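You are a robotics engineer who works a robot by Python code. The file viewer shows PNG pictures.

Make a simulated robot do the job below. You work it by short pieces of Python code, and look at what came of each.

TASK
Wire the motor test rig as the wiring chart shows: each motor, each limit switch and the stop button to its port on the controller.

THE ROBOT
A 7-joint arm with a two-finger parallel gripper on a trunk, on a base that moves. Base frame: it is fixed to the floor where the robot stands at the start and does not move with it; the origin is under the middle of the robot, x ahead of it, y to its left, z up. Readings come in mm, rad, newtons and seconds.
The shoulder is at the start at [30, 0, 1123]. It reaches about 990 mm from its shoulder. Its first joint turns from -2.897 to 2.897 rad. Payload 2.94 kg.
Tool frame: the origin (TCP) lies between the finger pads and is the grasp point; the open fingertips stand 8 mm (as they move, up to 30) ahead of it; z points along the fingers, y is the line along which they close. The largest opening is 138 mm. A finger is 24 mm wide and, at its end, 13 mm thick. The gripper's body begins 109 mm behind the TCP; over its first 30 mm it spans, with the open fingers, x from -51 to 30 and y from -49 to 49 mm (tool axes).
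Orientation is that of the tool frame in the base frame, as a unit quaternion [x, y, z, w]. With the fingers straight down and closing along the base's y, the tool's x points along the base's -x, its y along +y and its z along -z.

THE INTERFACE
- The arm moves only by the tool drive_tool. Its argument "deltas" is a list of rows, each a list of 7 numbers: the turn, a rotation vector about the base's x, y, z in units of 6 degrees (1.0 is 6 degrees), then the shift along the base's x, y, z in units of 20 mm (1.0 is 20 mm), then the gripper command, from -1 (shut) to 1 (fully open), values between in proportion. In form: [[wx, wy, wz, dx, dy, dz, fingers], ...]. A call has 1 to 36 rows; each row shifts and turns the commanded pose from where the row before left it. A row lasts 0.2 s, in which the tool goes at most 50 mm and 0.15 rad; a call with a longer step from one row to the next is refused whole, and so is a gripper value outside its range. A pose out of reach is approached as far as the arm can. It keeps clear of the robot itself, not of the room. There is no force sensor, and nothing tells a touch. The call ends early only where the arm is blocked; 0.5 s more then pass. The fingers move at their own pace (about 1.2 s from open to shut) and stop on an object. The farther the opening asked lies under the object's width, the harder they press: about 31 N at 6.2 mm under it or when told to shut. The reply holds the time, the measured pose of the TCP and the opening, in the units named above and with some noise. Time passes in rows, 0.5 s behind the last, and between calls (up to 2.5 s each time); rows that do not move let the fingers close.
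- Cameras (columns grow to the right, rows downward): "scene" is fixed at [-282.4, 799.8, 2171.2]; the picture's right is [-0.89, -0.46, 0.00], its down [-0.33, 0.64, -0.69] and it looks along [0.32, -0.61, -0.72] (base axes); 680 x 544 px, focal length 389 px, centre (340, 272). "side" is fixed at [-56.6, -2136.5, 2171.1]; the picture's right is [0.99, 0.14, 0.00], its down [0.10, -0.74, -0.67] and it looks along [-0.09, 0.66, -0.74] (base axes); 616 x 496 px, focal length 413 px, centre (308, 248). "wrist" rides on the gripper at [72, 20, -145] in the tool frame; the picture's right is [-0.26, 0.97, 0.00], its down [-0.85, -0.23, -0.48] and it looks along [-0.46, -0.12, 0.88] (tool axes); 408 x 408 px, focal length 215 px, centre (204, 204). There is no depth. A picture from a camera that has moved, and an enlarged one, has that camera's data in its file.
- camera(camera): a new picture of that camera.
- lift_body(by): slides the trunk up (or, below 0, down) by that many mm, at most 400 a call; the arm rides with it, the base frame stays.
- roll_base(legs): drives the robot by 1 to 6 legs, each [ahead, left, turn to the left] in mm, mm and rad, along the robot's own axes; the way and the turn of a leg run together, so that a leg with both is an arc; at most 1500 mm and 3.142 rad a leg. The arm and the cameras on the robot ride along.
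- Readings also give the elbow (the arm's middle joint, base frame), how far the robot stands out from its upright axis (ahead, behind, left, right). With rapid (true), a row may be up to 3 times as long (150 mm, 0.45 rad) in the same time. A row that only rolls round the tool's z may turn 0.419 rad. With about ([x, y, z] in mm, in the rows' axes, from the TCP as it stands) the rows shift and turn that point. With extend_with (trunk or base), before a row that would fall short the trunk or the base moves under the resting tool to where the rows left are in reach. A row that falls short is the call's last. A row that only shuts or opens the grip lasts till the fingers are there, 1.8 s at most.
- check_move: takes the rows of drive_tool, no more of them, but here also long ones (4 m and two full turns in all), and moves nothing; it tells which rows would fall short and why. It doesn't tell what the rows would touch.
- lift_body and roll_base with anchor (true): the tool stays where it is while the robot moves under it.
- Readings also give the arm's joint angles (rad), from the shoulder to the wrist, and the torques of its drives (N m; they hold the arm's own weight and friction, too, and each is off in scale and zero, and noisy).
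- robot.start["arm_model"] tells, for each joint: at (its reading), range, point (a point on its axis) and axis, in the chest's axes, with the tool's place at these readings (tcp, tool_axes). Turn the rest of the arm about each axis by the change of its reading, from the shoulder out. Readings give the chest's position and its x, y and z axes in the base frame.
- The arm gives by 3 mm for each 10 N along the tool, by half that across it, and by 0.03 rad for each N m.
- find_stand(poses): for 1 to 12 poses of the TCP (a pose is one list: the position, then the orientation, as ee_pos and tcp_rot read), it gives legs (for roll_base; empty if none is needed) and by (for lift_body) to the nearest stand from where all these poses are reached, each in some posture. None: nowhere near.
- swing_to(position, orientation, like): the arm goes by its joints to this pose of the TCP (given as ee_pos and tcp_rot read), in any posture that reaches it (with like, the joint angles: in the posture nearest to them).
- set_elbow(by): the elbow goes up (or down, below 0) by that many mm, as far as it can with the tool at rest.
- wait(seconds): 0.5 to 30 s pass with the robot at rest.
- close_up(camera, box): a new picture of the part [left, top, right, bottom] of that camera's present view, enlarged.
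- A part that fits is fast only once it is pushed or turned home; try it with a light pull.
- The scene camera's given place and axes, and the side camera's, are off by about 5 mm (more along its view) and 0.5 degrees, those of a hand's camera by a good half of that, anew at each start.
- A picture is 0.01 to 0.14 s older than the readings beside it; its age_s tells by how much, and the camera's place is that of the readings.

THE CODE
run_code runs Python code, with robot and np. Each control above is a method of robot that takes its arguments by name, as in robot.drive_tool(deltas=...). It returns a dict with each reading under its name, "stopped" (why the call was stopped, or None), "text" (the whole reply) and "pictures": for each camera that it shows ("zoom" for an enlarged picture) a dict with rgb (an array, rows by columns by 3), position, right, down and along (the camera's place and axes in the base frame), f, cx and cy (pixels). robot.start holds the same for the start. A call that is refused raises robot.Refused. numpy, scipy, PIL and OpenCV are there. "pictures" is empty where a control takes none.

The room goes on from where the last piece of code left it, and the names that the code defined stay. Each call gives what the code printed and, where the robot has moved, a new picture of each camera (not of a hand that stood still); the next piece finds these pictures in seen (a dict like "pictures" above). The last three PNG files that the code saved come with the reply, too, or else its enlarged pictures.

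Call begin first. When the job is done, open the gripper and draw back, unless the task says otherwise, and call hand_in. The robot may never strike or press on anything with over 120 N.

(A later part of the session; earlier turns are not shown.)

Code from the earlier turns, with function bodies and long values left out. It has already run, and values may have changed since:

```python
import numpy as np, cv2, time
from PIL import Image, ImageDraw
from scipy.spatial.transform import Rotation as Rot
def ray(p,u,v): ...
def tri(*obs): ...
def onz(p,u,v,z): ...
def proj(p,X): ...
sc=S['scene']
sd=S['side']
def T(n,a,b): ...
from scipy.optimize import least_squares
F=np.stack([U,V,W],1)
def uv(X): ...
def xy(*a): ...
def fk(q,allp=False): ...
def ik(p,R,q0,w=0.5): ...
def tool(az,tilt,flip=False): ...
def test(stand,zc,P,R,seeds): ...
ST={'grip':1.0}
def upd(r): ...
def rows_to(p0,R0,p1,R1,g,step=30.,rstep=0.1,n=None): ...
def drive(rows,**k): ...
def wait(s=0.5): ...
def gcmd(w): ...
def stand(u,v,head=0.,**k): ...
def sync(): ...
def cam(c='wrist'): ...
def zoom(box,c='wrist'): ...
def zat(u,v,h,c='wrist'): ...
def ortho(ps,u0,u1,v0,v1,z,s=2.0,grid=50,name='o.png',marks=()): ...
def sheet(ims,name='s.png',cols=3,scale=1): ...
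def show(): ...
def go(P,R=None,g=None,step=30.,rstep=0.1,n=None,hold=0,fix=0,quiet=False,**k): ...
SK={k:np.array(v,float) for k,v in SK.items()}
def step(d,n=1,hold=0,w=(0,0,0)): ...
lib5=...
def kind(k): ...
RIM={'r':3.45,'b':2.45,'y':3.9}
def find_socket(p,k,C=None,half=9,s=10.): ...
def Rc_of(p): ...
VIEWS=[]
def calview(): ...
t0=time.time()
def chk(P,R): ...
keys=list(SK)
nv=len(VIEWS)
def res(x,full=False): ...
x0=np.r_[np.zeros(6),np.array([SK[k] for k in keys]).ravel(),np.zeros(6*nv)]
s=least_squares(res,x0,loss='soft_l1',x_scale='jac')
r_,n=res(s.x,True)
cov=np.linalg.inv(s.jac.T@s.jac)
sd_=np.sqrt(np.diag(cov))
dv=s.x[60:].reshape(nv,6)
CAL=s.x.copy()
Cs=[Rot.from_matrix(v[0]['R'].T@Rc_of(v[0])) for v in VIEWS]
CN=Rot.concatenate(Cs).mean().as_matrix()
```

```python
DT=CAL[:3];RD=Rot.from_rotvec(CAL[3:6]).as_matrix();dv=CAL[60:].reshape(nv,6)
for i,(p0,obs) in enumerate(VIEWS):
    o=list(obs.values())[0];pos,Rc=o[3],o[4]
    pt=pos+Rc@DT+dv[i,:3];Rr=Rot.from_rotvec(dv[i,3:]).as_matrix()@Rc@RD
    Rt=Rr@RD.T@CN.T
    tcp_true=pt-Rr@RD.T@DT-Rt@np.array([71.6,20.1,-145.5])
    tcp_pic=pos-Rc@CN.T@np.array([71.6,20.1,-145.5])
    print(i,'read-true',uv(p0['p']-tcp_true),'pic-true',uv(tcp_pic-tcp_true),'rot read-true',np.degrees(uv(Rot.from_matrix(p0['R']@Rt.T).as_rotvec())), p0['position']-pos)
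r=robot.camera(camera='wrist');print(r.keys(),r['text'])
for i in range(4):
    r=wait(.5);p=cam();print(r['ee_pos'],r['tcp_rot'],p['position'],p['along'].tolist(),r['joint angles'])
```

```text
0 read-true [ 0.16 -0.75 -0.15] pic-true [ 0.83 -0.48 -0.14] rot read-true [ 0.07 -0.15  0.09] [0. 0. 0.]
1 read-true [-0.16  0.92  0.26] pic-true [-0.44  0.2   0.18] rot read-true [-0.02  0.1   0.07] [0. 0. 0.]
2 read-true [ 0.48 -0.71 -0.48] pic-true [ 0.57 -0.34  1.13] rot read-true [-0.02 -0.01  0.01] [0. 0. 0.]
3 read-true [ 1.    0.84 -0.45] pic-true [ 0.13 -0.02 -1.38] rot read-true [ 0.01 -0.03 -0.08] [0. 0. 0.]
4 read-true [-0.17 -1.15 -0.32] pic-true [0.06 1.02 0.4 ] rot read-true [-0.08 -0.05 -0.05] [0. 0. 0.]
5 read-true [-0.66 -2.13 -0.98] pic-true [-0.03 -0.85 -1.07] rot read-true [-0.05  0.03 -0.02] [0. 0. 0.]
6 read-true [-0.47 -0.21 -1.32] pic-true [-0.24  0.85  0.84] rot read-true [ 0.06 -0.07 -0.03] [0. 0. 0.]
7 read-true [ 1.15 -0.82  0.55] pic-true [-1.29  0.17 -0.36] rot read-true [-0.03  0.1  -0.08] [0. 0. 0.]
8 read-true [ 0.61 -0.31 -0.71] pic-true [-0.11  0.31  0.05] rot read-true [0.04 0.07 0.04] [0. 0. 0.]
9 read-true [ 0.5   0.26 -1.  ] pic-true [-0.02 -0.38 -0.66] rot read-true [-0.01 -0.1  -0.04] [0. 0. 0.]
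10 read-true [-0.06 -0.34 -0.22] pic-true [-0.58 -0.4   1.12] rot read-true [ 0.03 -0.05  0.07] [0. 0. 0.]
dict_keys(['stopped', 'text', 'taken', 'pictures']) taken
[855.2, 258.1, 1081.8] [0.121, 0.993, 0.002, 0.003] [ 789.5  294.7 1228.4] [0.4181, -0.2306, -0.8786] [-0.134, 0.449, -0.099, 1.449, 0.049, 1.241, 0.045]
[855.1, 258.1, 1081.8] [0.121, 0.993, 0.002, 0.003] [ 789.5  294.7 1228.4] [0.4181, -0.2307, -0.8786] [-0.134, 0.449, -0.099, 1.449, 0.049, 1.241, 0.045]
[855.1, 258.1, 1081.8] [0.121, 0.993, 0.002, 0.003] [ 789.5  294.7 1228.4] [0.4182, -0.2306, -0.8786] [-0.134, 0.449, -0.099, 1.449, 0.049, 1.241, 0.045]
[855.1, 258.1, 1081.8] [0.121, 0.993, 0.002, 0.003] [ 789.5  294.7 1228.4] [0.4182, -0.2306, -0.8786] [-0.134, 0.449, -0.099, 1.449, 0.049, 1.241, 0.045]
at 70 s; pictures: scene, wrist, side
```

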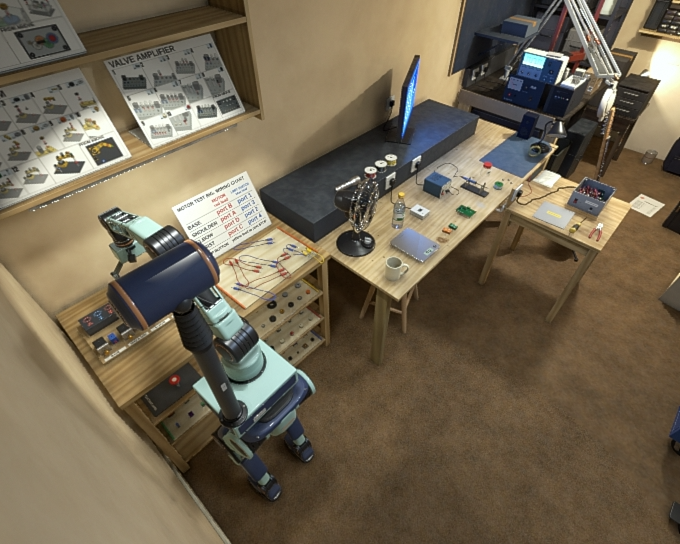

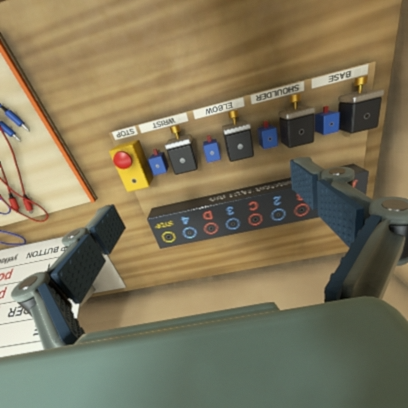

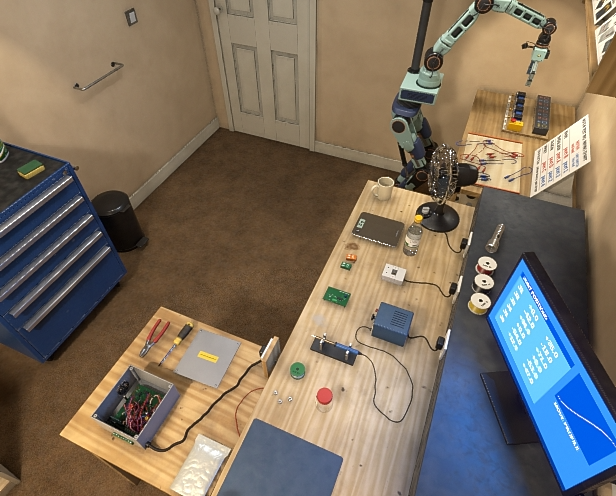

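```python
for k,P in zip(keys,CAL[6:60].reshape(18,3)): SK[k]=P.copy()
CT=np.array([71.8,20.0,-145.3])
lib6 = r'''
def setpose(p,pos,Rr):
    p['position']=np.array(pos,float);p['right'],p['down'],p['along']=Rr[:,0],Rr[:,1],Rr[:,2]
    p['Rt']=Rr@RD.T@CN.T;p['tcp']=p['position']-Rr@RD.T@DT-p['Rt']@CT;return p
def fixcam(p):
    Rc=Rc_of(p);Rt=Rc@CN.T
    pos=np.array(p['position'],float);alt=ST['p']+Rt@CT
    if np.linalg.norm(alt-pos)<4: pos=(pos+alt)/2
    return setpose(p,pos+Rc@DT,Rc@RD)
def cam(c='wrist'):
    p=dict(robot.camera(camera=c)['pictures'][c]);return fixcam(p) if c=='wrist' else p
def zoom(box,c='wrist'):
    p=dict(robot.close_up(camera=c,box=[int(round(b)) for b in box])['pictures']['zoom']);return fixcam(p) if c=='wrist' else p
def tproj(p,Xt): return proj(p,p['tcp']+np.array(Xt,float)@p['Rt'].T)
def tray_(p,u,v):
    o,d=ray(p,u,v);return (o-p['tcp'])@p['Rt'],d@p['Rt']
def grid_img(p,scale=2,step=50,marks=(),lines=()):
    im=Image.fromarray(p['rgb']).resize((p['rgb'].shape[1]*scale,p['rgb'].shape[0]*scale),Image.BICUBIC);d=ImageDraw.Draw(im,'RGBA')
    if step:
        for a in range(0,p['rgb'].shape[1],step):
            d.line([(a*scale,0),(a*scale,8)],fill=(0,255,255,255));d.text((a*scale+2,8),str(a),fill=(0,255,255,255))
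            d.line([(0,a*scale),(8,a*scale)],fill=(0,255,255,255));d.text((10,a*scale),str(a),fill=(0,255,255,255))
    for m in marks:
        x,y=m[0]*scale,m[1]*scale;d.line([(x-4,y),(x+4,y)],fill=(0,255,0,255));d.line([(x,y-4),(x,y+4)],fill=(0,255,0,255))
    for l in lines: d.line([(float(a[0]*scale),float(a[1]*scale)) for a in l],fill=(255,0,255,200))
    return im
'''
open('lib6.py','w').write(lib6); exec(lib6)
go((640,450,1000),tool(0,0),g=gcmd(13),quiet=True);wait(1.5);show()
f13=zat(200,205,45)
go((640,450,1000),g=gcmd(30),quiet=True);wait(1.5);show()
f30=zat(200,205,51)
sheet([grid_img(f13),grid_img(f30)],'s.png',2,scale=.8)
```

```text
t 72.9 uv [ 641.24  450.96 1002.6 ] tilt 0.3 az 69.9 w 13.0 q [-0.17  0.2  -0.09  2.05  0.03  0.89  0.08] elb [ 350.7   424.91 1468.8 ] chest [ 213.37  411.79 1124.1 ]
t 75.0 uv [ 641.24  450.96 1002.6 ] tilt 0.3 az 69.9 w 30.3 q [-0.17  0.2  -0.09  2.05  0.03  0.89  0.08] elb [ 350.7   424.91 1468.8 ] chest [ 213.37  411.79 1124.1 ]
at 75 s; pictures: scene, wrist, side, s.png
```

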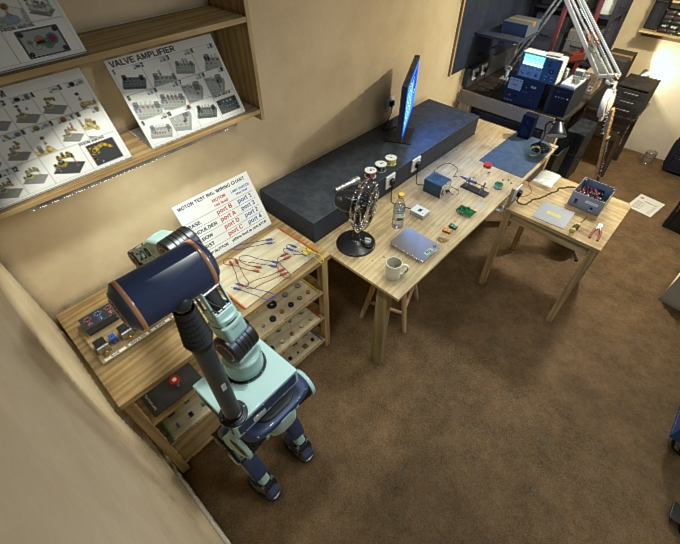

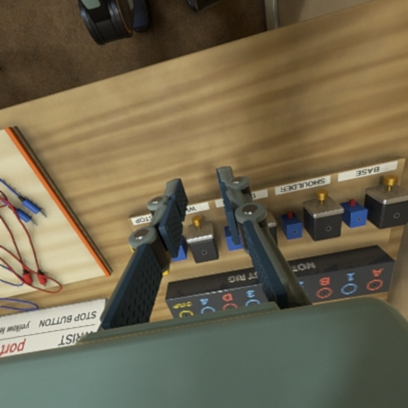

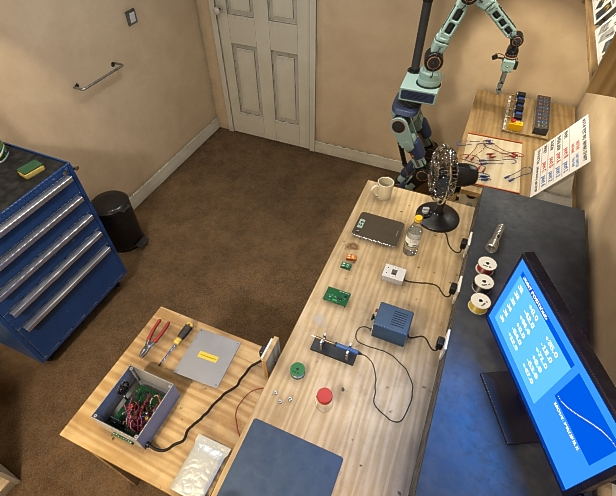

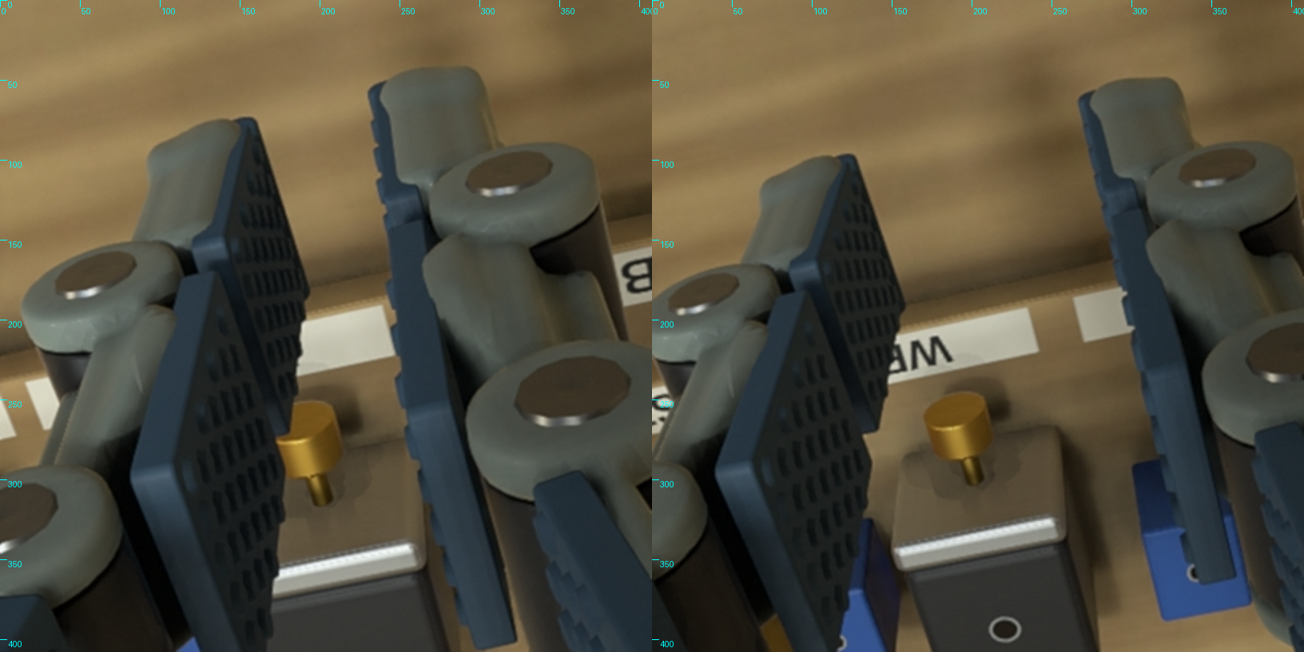

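```python
def atz(p,u,v,z):
    o,d=tray_(p,u,v);return o+d*(z-o[2])/d[2]
for z in (0,4,8,12,16,20,25,30):
    print(z,'|',atz(f13,160,74.4,z)[:2],atz(f13,192.5,183.8,z)[:2],atz(f13,230.6,56.3,z)[:2],'|',atz(f30,126.9,97.5,z)[:2],atz(f30,158.1,190.6,z)[:2],atz(f30,266.9,60,z)[:2])
for z in (-25,-20,-15,-10,-5,0): print(z,atz(f13,140,148.8,z)[:2],atz(f13,181,270,z)[:2])
```

```text
0 | [19.9  -2.83] [-0.29 -3.22] [19.9   8.79] | [20.26 -9.97] [  0.58 -10.1 ] [20.53 16.18]
4 | [18.49 -3.49] [-2.25 -3.89] [18.49  8.45] | [ 18.86 -10.82] [ -1.36 -10.96] [19.14 16.05]
8 | [17.08 -4.15] [-4.21 -4.56] [17.08  8.11] | [ 17.46 -11.68] [ -3.3  -11.82] [17.75 15.91]
12 | [15.68 -4.81] [-6.17 -5.23] [15.67  7.77] | [ 16.06 -12.53] [ -5.23 -12.67] [16.36 15.77]
16 | [14.27 -5.47] [-8.13 -5.9 ] [14.27  7.43] | [ 14.66 -13.38] [ -7.17 -13.53] [14.97 15.63]
20 | [12.86 -6.12] [-10.09  -6.57] [12.86  7.09] | [ 13.27 -14.24] [ -9.1  -14.39] [13.58 15.49]
25 | [11.1  -6.95] [-12.54  -7.4 ] [11.1   6.66] | [ 11.52 -15.3 ] [-11.52 -15.46] [11.84 15.32]
30 | [ 9.34 -7.77] [-14.99  -8.24] [9.34 6.24] | [  9.77 -16.37] [-13.94 -16.53] [10.1  15.15]
-25 [19.04 -4.51] [-1.28 -4.58]
-20 [16.88 -5.57] [-4.28 -5.64]
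-15 [14.72 -6.63] [-7.28 -6.71]
-10 [12.56 -7.69] [-10.27  -7.77]
-5 [10.4  -8.76] [-13.27  -8.84]
0 [ 8.25 -9.82] [-16.26  -9.9 ]
at 75 s; pictures: none, as the robot has not moved
```

```python
def sweep(pa,pb,u0,u1,v0,v1,zs,s=2.):
    out=[]
    for z in zs:
        ims=[ortho(p,u0,u1,v0,v1,z,s,0,None).astype(np.float32).mean(2) for p in (pa,pb)]
        ims=[cv2.GaussianBlur(i,(0,0),1.0*s)-cv2.GaussianBlur(i,(0,0),4*s) for i in ims]
        a,b=[i[8:-8,8:-8].ravel() for i in ims];out.append(np.corrcoef(a,b)[0,1])
    return np.array(out)
go((560,450,950),tool(0,0),g=1.0,quiet=True);wait(1.5);a=cam();pa=zat(*proj(a,xy(630,450,822)),68)
go((720,450,950),quiet=True);wait(1.);b=cam();pb=zat(*proj(b,xy(630,450,822)),68)
zs=np.arange(812,836,1.);c=sweep(pa,pb,590,670,410,490,zs);print(np.c_[zs,c].T)
sheet([a,b,pa,pb],cols=4,scale=.75)
```

```text
[[812.   813.   814.   815.   816.   817.   818.   819.   820.   821.   822.   823.   824.   825.   826.   827.   828.   829.   830.   831.   832.   833.
  834.   835.  ]
 [  0.33   0.44   0.56   0.67   0.76   0.83   0.87   0.87   0.84   0.76   0.66   0.53   0.39   0.24   0.1   -0.04  -0.15  -0.25  -0.32  -0.38  -0.42  -0.44
   -0.45  -0.44]]
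at 80 s; pictures: scene, wrist, side, s.png
```

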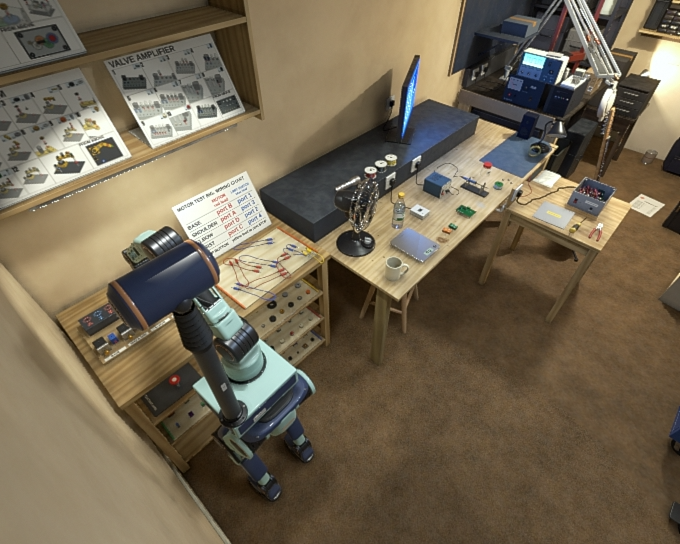

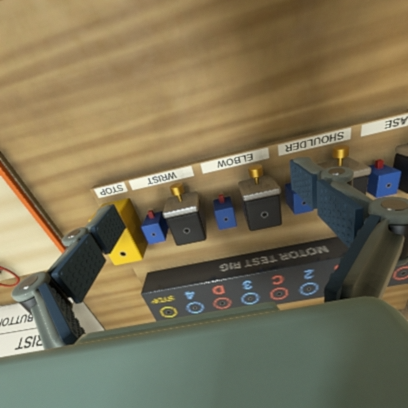

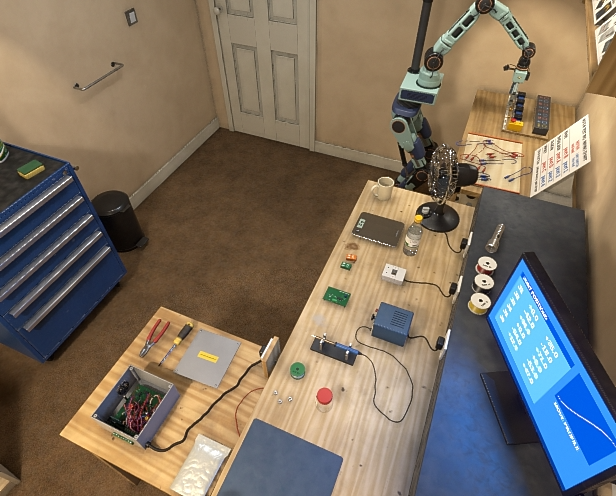

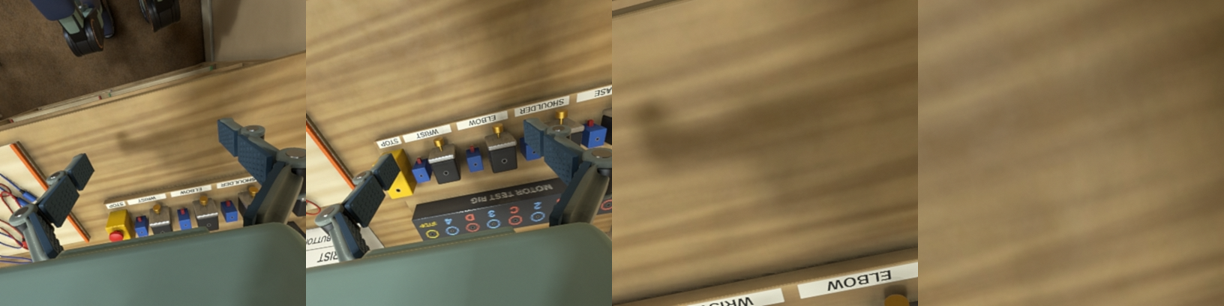

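```python
def jac(q):
    p,R=fk(q);J=np.zeros((6,7))
    for i in range(7):
        dq=q.copy();dq[i]+=1e-4;p2,R2=fk(dq);J[:3,i]=(p2-p)/1e-4/1000;J[3:,i]=Rot.from_matrix(R2@R.T).as_rotvec()/1e-4
    C=np.array(ST['r']['chest axes']).T
    J[:3]=F.T@C@J[:3];J[3:]=F.T@C@J[3:];return J
def force(t0):
    J=jac(ST['q'])[:3];dt=np.array(ST['r']['joint torques'])-t0
    return np.linalg.lstsq(J.T,dt,rcond=None)[0]
go((640,450,880),g=gcmd(13),quiet=True);wait(1.5)
go((640,450,852),step=8,fix=1,quiet=True);r=wait(.5);t0=np.array(r['joint torques'])
for z in np.arange(850,838.5,-1.):
    go((640,450,z),quiet=True);r=wait(.5);f=force(t0);print(z,uv(ST['p']),f,r['gripper_width'])
    if f[2]<-12: break
go((640,450,900),step=10,quiet=True);show()
```

```text
850.0 [641.59 449.5  849.1 ] [-0.24 -0.22  0.72] 13.0
849.0 [640.52 449.24 847.7 ] [-0.25 -0.09 -0.7 ] 12.8
848.0 [640.52 449.24 847.6 ] [ 0.03 -0.1  -2.68] 12.8
847.0 [640.33 449.19 847.5 ] [ 0.55  0.1  -4.82] 12.8
846.0 [640.33 449.19 847.5 ] [ 0.99 -0.17 -7.97] 12.8
845.0 [640.33 449.19 847.5 ] [  1.31  -0.12 -10.29] 12.8
844.0 [640.33 449.19 847.5 ] [  1.64  -0.01 -12.5 ] 12.8
t 93.4 uv [639.11 448.28 897.9 ] tilt 0.3 az 141.9 w 13.2 q [-0.16  0.41 -0.09  2.14  0.07  0.6   0.02] elb [ 413.32  435.21 1439.2 ] chest [ 213.37  411.79 1123.9 ]
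at 93 s; pictures: scene, wrist, side
```

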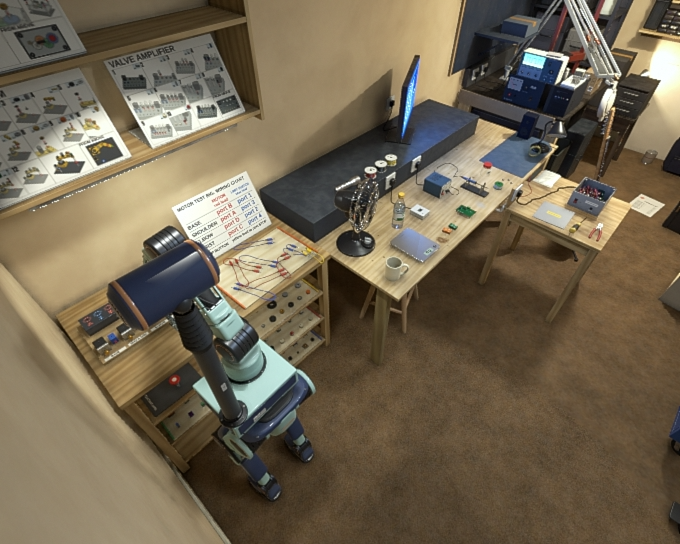

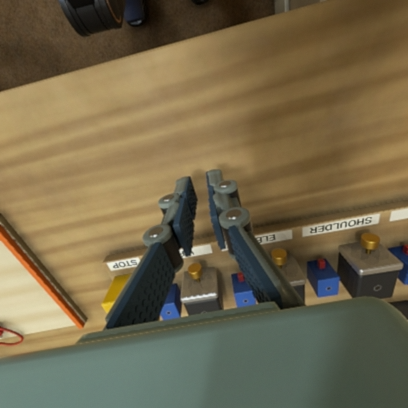

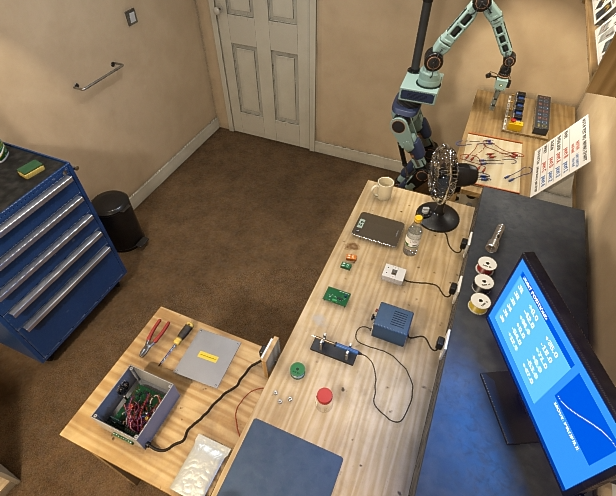

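```python
def restand(u,v):
    stand(u,v);wait(1.0);sync()
    # remove the offset between commanded and measured pose in my book-keeping
    b=ST['p'].copy();step((0,0,0),hold=1);wait(.5);sync();print('stand drift',uv(ST['p']-b));show()
go((640,420,1020),g=1.0,quiet=True)
restand(200,40)
go((640,20,980),tool(0,0),fix=1);wait(.6);a=cam()
pa=[zat(u,v,51) for u in (60,160,260,350) for v in (60,160,250)]
ortho([a]+pa,470,900,-280,230,834,2.6)
```

```text
stand drift [0. 0. 0.]
t 100.6 uv [ 627.67   41.88 1018.5 ] tilt 0.2 az 51.7 w 137.7 q [-0.12  0.18 -0.12  2.03  0.03  0.93 -0.01] elb [ 324.81   43.12 1471.7 ] chest [ 198.24   37.41 1122.2 ]
  err [-0.52  1.79 -0.8 ] [ 0.13 -0.1  -0.05]
at 103 s; pictures: scene, wrist, side, o.png
```

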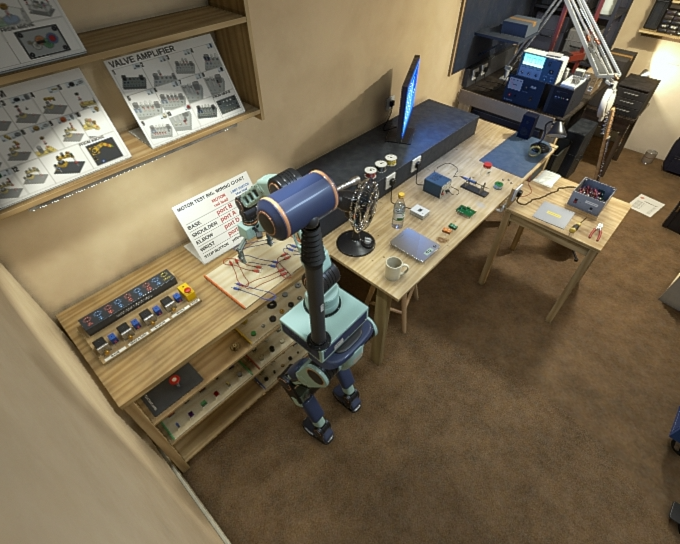

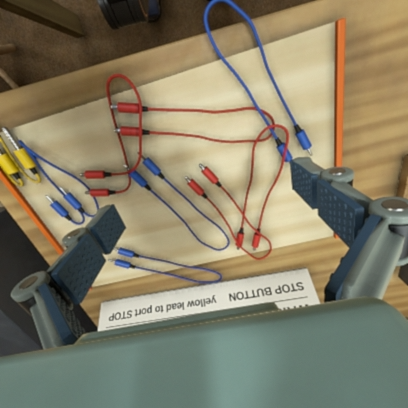

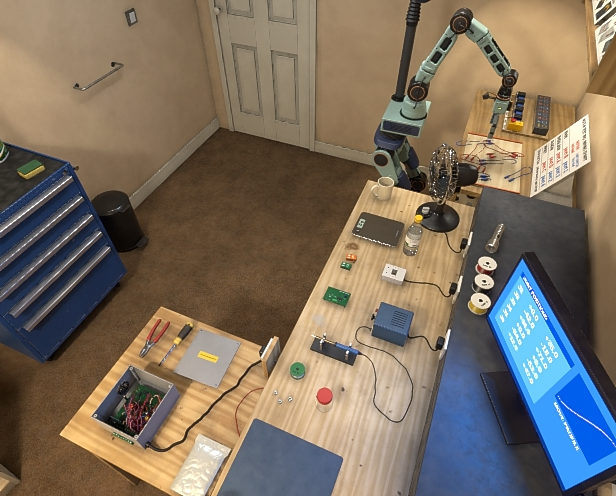

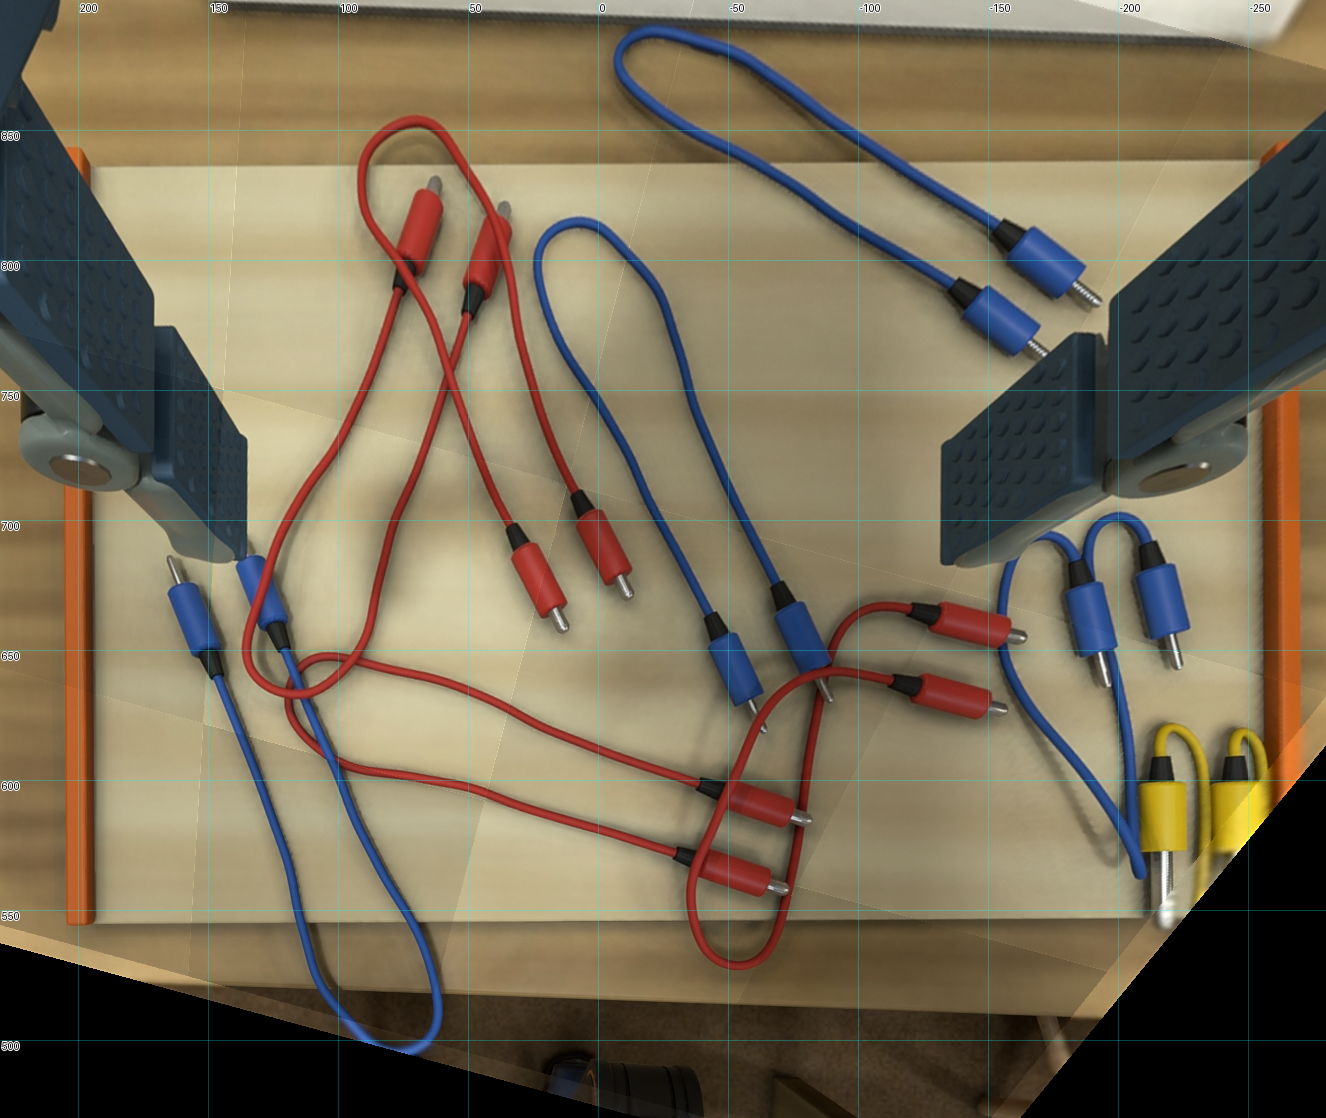

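```python
go((700,35,920),tool(27,0),quiet=True);wait(.7);a=cam();v1=zat(*proj(a,xy(680,20,834)),34)
go((620,-20,920),tool(0,0),quiet=True);wait(.7);b=cam();v2=zat(*proj(b,xy(680,20,834)),34);v3=zat(*proj(b,xy(645,-58,834)),34)
sheet([grid_img(v1),grid_img(v2)],'s.png',2,scale=.8)
zs=np.arange(820,840,1.);c=sweep(a,b,690,760,-130,-80,zs,1.5);print(np.c_[zs,c].T)
```

```text
[[820.   821.   822.   823.   824.   825.   826.   827.   828.   829.   830.   831.   832.   833.   834.   835.   836.   837.   838.   839.  ]
 [  0.55   0.62   0.68   0.73   0.75   0.77   0.8    0.81   0.82   0.81   0.79   0.76   0.72   0.67   0.6    0.52   0.44   0.36   0.29   0.21]]
at 107 s; pictures: scene, wrist, side, s.png
```

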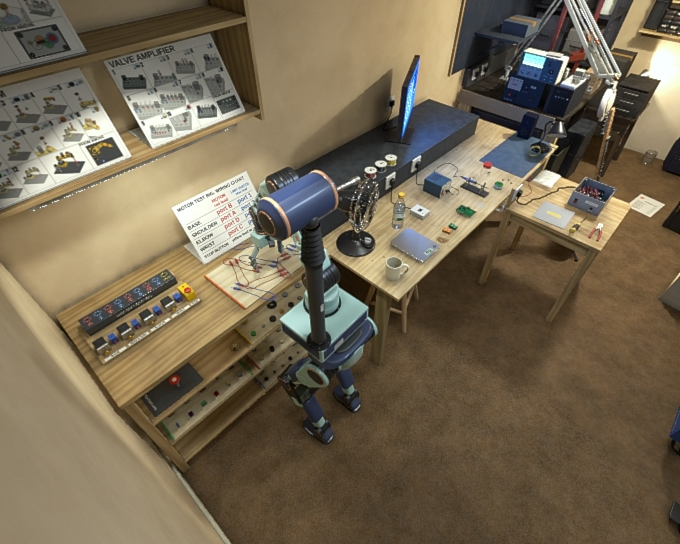

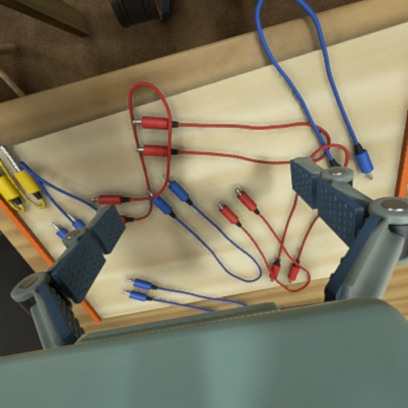

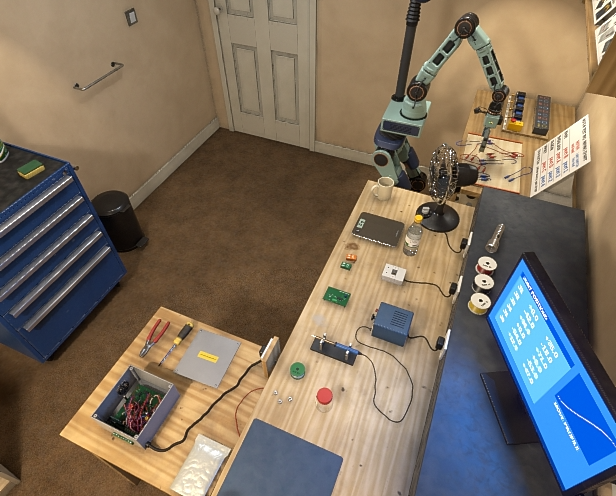

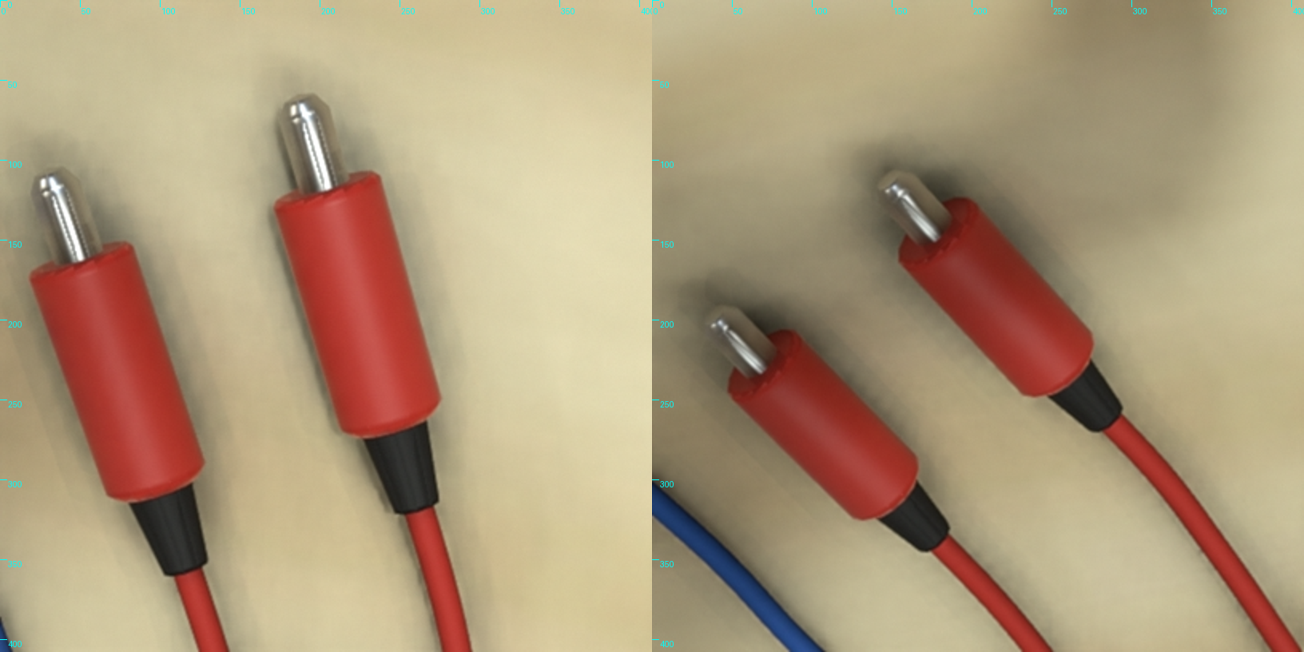

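```python
lib7 = r'''
from scipy import ndimage as ndi
PL={'r':dict(L=26.,r=6.,pin=9.5,pr=2.75),'b':dict(L=25.,r=6.,pin=14.,pr=1.75),'y':dict(L=26.,r=7.5,pin=30.,pr=3.17)}
def colscore(rgb,c):
    a=rgb.astype(np.float32);R,G,B=a[...,0],a[...,1],a[...,2];S_=a.sum(2)+25
    if c=='r': return np.clip(((R-np.maximum(G,B))/S_-0.14)/0.16,0,1)*np.clip((0.13-(G-B)/S_)/.04,0,1)
    if c=='b': return np.clip(((B-np.maximum(G,R))/S_-0.09)/0.10,0,1)
    if c=='y': return np.clip(((np.minimum(R,G)-B)/S_-0.19)/0.08,0,1)
def axis(az,el=0.): 
    a,e=np.radians(az),np.radians(el);return np.array([np.cos(a)*np.cos(e),np.sin(a)*np.cos(e),np.sin(e)])
def circ(C,a,r,n=48):
    e1=np.cross(a,[.3,.5,.81]);e1/=np.linalg.norm(e1);e2=np.cross(a,e1);t=np.arange(n)*2*np.pi/n
    return C+r*(np.outer(np.cos(t),e1)+np.outer(np.sin(t),e2))
PHI=np.arange(0,360,5)*np.pi/180;DIR=np.stack([np.cos(PHI),np.sin(PHI)],1)
def body_pts(C,a,L,r,ch=.6):
    return np.vstack([circ(C+a*L/2,a,r-ch),circ(C+a*(L/2-ch),a,r),circ(C-a*(L/2-ch),a,r),circ(C-a*L/2,a,r-ch)])
def blob(p,c,C):
    sc_=colscore(p['rgb'],c);d=np.linalg.norm(xy(C)-p['position']);ppm=p['f']/((xy(C)-p['position'])@p['along'])
    m=(cv2.resize(sc_,None,fx=2,fy=2,interpolation=cv2.INTER_LINEAR)>.5).astype(np.uint8)
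    k=int(ppm*2*6.5)|1;o=cv2.morphologyEx(m,cv2.MORPH_OPEN,cv2.getStructuringElement(cv2.MORPH_ELLIPSE,(k,k)))
    n,lab,st,cen=cv2.connectedComponentsWithStats(o)
    if n<2: return None
    t=proj(p,xy(C))*2;i=1+np.argmin(np.linalg.norm(cen[1:]-t,axis=1))
    k=int(ppm*2*3.2)|1;g=cv2.dilate((lab==i).astype(np.uint8),cv2.getStructuringElement(cv2.MORPH_ELLIPSE,(k,k)))&m
    yy,xx=np.nonzero(g);return np.stack([xx+.5,yy+.5],1)/2,ppm
def fit_plug(ps,c,C,az,free=(),el=0.):
    if isinstance(ps,dict): ps=[ps]
    C=np.array(C,float);bl=[blob(p,c,C) for p in ps];sup=[(b[0]@DIR.T).max(0)+.25 for b in bl]
    d=PL[c];par=dict(u=C[0],v=C[1],z=C[2],az=az,el=el,L=d['L'],r=d['r']);names=['u','v','az']+list(free)
    c0=uv(onz(ps[0],*bl[0][0].mean(0),C[2]));par['u'],par['v']=c0[:2]
    def f(x):
        q=dict(par);q.update(zip(names,x));P=body_pts(np.array([q['u'],q['v'],q['z']]),axis(q['az'],q['el']),q['L'],q['r'])@F.T
        return np.concatenate([((proj(p,P)@DIR.T).max(0)-s)/b[1] for p,s,b in zip(ps,sup,bl)])
    s=least_squares(f,[par[n] for n in names],loss='soft_l1',f_scale=.3,diff_step=1e-4);par.update(zip(names,s.x));par['rms']=float(np.sqrt(np.mean(s.fun**2)))
    par['C']=np.array([par['u'],par['v'],par['z']]);par['a']=axis(par['az'],par['el']);par['c']=c
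    return par
def plug_lines(p,C,a,c,base=False):
    d=PL[c];L=d['L'];T=(lambda X:X) if base else (lambda X:X@F.T)
    cl=lambda X:np.vstack([X,X[:1]])
    return [proj(p,T(cl(circ(C+a*L/2,a,d['r'])))),proj(p,T(cl(circ(C-a*L/2,a,d['r'])))),proj(p,T(cl(circ(C+a*(L/2+d['pin']),a,d['pr']*.6)))),proj(p,T(np.array([C-a*(L/2+9),C+a*(L/2+d['pin'])])))]
def pr(q): print({k:round(float(q[k]),2) for k in ('u','v','z','az','el','L','r','rms')})
'''
open('lib7.py','w').write(lib7); exec(lib7)
q=fit_plug([v1,v2],'r',(677,23,834),-153,('z','L','r','el'));pr(q)
q2=fit_plug([v1,v2],'r',(690,-2,834),-153,('z','L','r','el'));pr(q2)
qb=fit_plug([v3],'b',(643,-53,q['z']),-153,('L','r'));pr(qb)
sheet([grid_img(v,lines=plug_lines(v,q['C'],q['a'],'r')) for v in (v1,v2)]+[grid_img(v3,lines=plug_lines(v3,qb['C'],qb['a'],'b'))],'s.png',3,scale=.55)
```

```text
{'u': 676.68, 'v': 23.44, 'z': 835.32, 'az': -153.5, 'el': 4.08, 'L': 25.59, 'r': 5.82, 'rms': 0.21}
{'u': 689.41, 'v': -1.43, 'z': 835.15, 'az': -153.97, 'el': 4.1, 'L': 25.61, 'r': 5.84, 'rms': 0.21}
{'u': 642.4, 'v': -52.17, 'z': 835.32, 'az': -155.22, 'el': 0.0, 'L': 25.17, 'r': 5.54, 'rms': 0.15}
at 107 s; pictures: s.png
```

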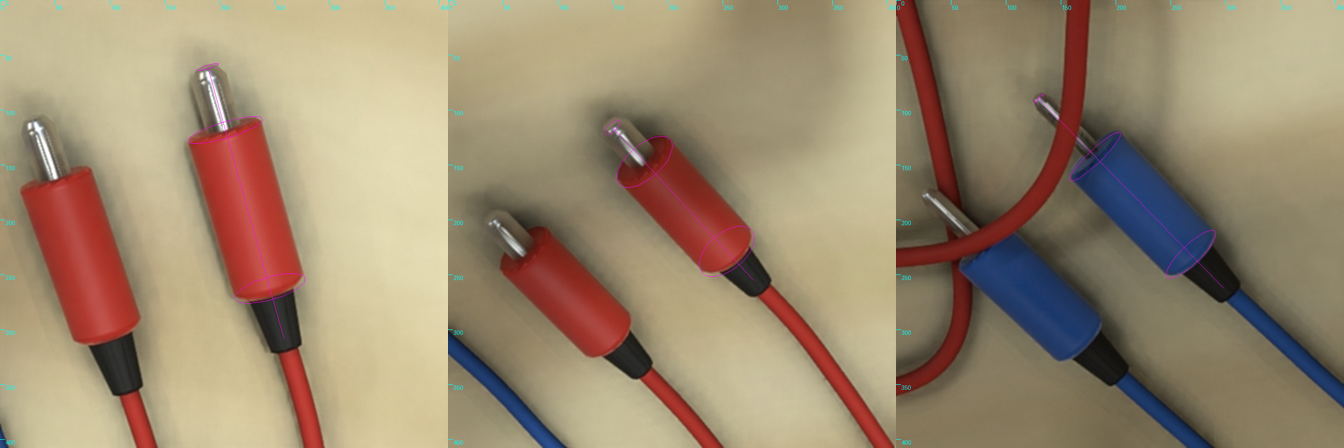

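```python
lib8 = r'''
PL['r'].update(L=25.5,r=5.75);PL['b'].update(L=25.2,r=5.55)
TIP=28.5
def settle(k=0.35,s=0.5):
    wait(s);e=ST['p']-ST['pc'];er=Rot.from_matrix(ST['R']@ST['Rc'].T).as_rotvec()
    ST['pc']=ST['pc']+k*e;ST['Rc']=Rot.from_rotvec(k*er).as_matrix()@ST['Rc'];return uv(e)
def grip(w,t=0.8):
    ST['grip']=gcmd(w) if w>0 else -1.
    r=drive([[0,0,0,0,0,0,ST['grip']]]);r=wait(t);return r['gripper_width']
def torq(): return np.array(ST['r']['joint torques'])
def down_touch(dmax,st=1.0,thr=3.0,verbose=True):
    t0=torq();z0=uv(ST['p'])[2];log=[]
    for i in range(int(round(dmax/st))):
        step((0,0,-st));wait(.5);f=force(t0);log.append((round(uv(ST['pc'])[2],1),round(uv(ST['p'])[2],1),round(f[2],1)))
        if f[2]<-thr: break
    if verbose: print(' touch',[tuple(map(float,l)) for l in log])
    return f[2]<-thr,f
def look_plug(c,C,az,h=34,free=()):
    p=cam();z=zat(*proj(p,xy(C)),h);q=fit_plug(z,c,C,az,free);q['im']=z
    q['Ct']=(xy(q['C'])-z['tcp'])@z['Rt'];q['at']=xy(q['a'])@z['Rt'];return q
def plug_img(q,s=1): return grid_img(q['im'],scale=s,step=0,lines=plug_lines(q['im'],q['C'],q['a'],q['c']))
'''
open('lib8.py','w').write(lib8); exec(lib8)
R=tool(26.5,0)
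go((676.7,23.4,900),R,g=gcmd(24),quiet=True);print(settle(s=1.2))
go((676.7,23.4,880),R,quiet=True);print(settle())
q=look_plug('r',(676.7,23.4,835),-153.5);pr(q);print(q['Ct'],q['at'])
grip(18);print(ST['r']['gripper_width'])
q1=look_plug('r',(676.7,23.4,835),-153.5);pr(q1);print(q1['Ct'],q1['at'])
sheet([plug_img(q),plug_img(q1)])
```

```text
[-0.82  2.7   1.1 ]
[-0.98  0.81  1.4 ]
{'u': 677.67, 'v': 24.0, 'z': 835.0, 'az': -152.95, 'el': 0.0, 'L': 25.5, 'r': 5.75, 'rms': 0.19}
[-1.12 -1.13 46.6 ] [ 1.   -0.01 -0.  ]
17.5
{'u': 677.67, 'v': 23.98, 'z': 835.0, 'az': -152.85, 'el': 0.0, 'L': 25.5, 'r': 5.75, 'rms': 0.19}
[-1.1  -1.15 46.6 ] [ 1.   -0.01 -0.  ]
at 112 s; pictures: scene, wrist, side, s.png
```

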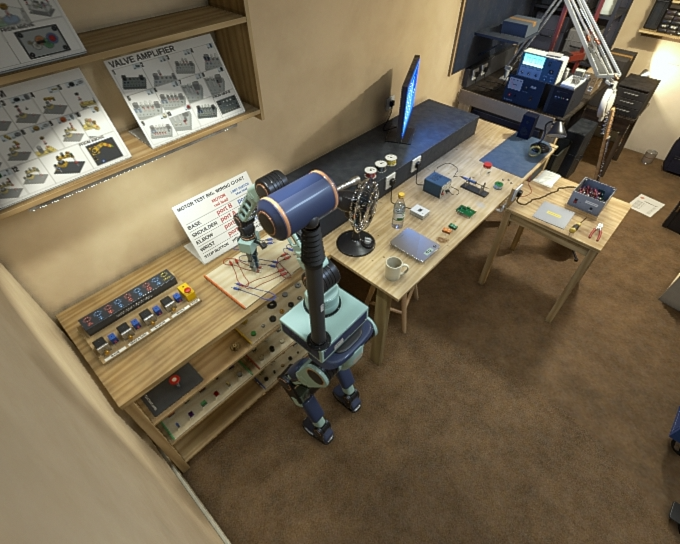

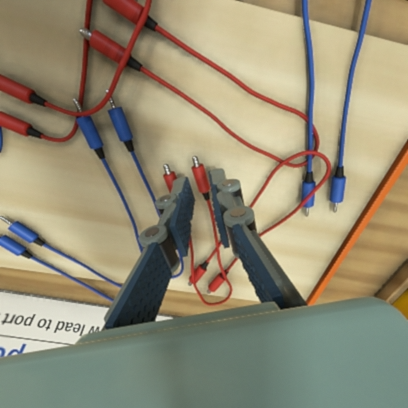

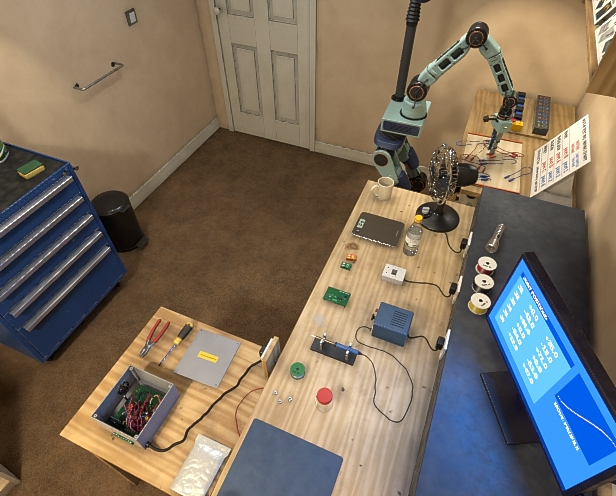

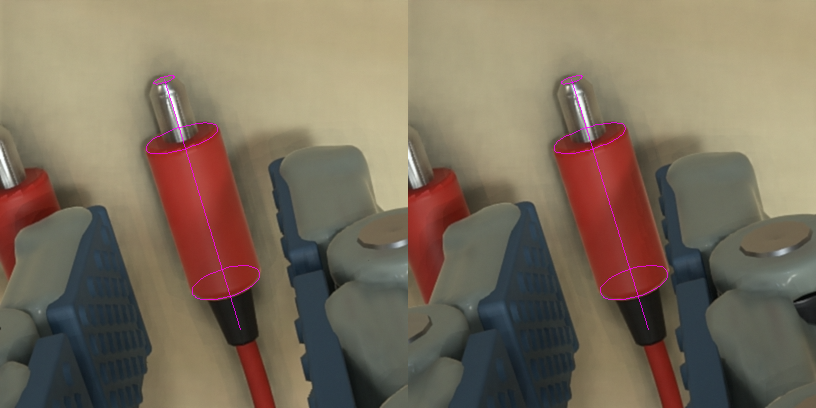

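```python
d=uv(ST['R']@np.array([q1['Ct'][0],q1['Ct'][1]+.3,0]))
step(d+[0,0,-16],n=3);wait(.5);show()
hit,f=down_touch(9)
step((0,0,2.0));wait(.5);show()
za=zat(200,190,45)
print(grip(0,1.0));zb=zat(200,190,45)
step((0,0,40),n=4);wait(.5);zc=zat(200,190,45);show()
sheet([za,zb,zc])
```

```text
t 114.0 uv [678.03  22.71 864.4 ] tilt 0.3 az -25.0 w 17.5 q [ 0.02  0.57 -0.02  1.97  0.01  0.59 -0.5 ] elb [ 450.94   33.91 1406.  ] chest [ 198.24   37.41 1122.2 ]
 touch [(863.5, 863.6, -0.5), (862.5, 861.6, -0.4), (861.5, 860.0, 0.2), (860.5, 860.6, -0.5), (859.5, 860.6, -0.4), (858.5, 858.2, 0.2), (857.5, 858.2, -0.4), (856.5, 858.6, -2.6), (855.5, 858.5, -5.6)]
t 123.9 uv [679.54  23.28 857.3 ] tilt 0.2 az -25.0 w 17.5 q [ 0.02  0.59 -0.02  1.97  0.01  0.58 -0.5 ] elb [ 458.28   32.07 1404.  ] chest [ 198.73   37.94 1123.4 ]
11.7
t 127.5 uv [677.76  24.29 899.  ] tilt 0.2 az -25.0 w 11.7 q [ 0.02  0.5  -0.02  1.97  0.01  0.67 -0.5 ] elb [ 430.11   34.15 1423.9 ] chest [ 198.73   37.94 1123.4 ]
at 127 s; pictures: scene, wrist, side, s.png
```

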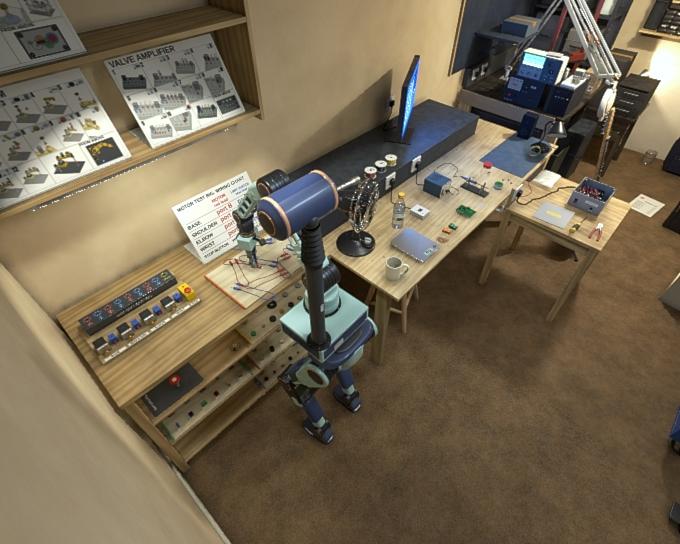

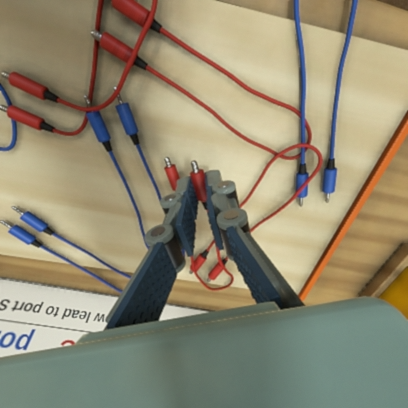

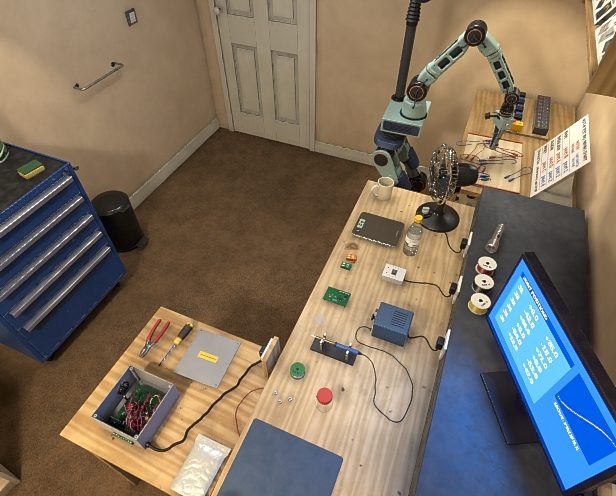

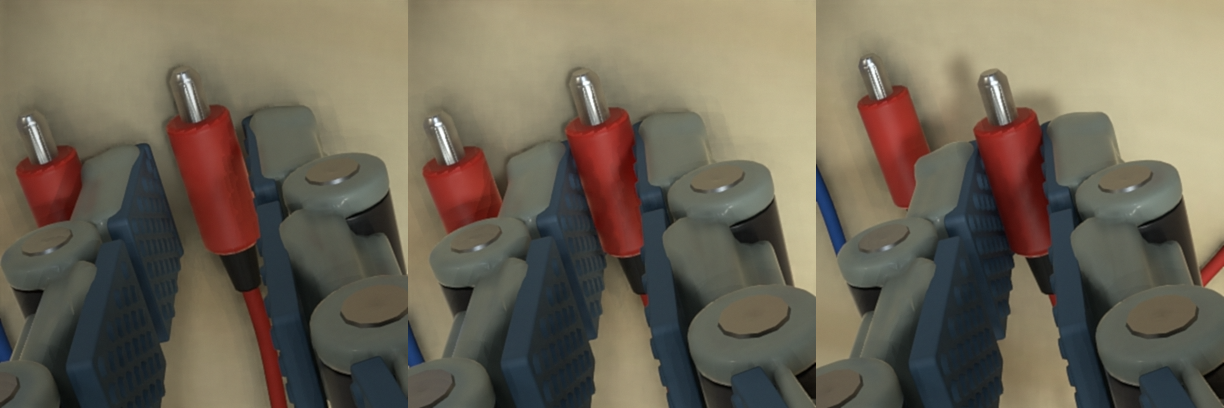

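```python
def views(P,h=70,name='s.png',extra=()):
    a=zat(*proj(sc,xy(P)),h,'scene');b=zat(*proj(sd,xy(P)),h*.75,'side');sheet([a,b]+list(extra),name,2)
t0=torq()
go((690,30,1060),step=15,quiet=True);wait(.7);show()
views((700,20,930))
```

```text
t 130.9 uv [ 690.85   29.29 1061.5 ] tilt 0.2 az -25.0 w 11.7 q [ 0.01  0.28 -0.01  1.75  0.    1.1  -0.48] elb [ 364.08   35.88 1458.3 ] chest [ 199.8   38.2 1122.7]
at 132 s; pictures: scene, wrist, side, s.png
```

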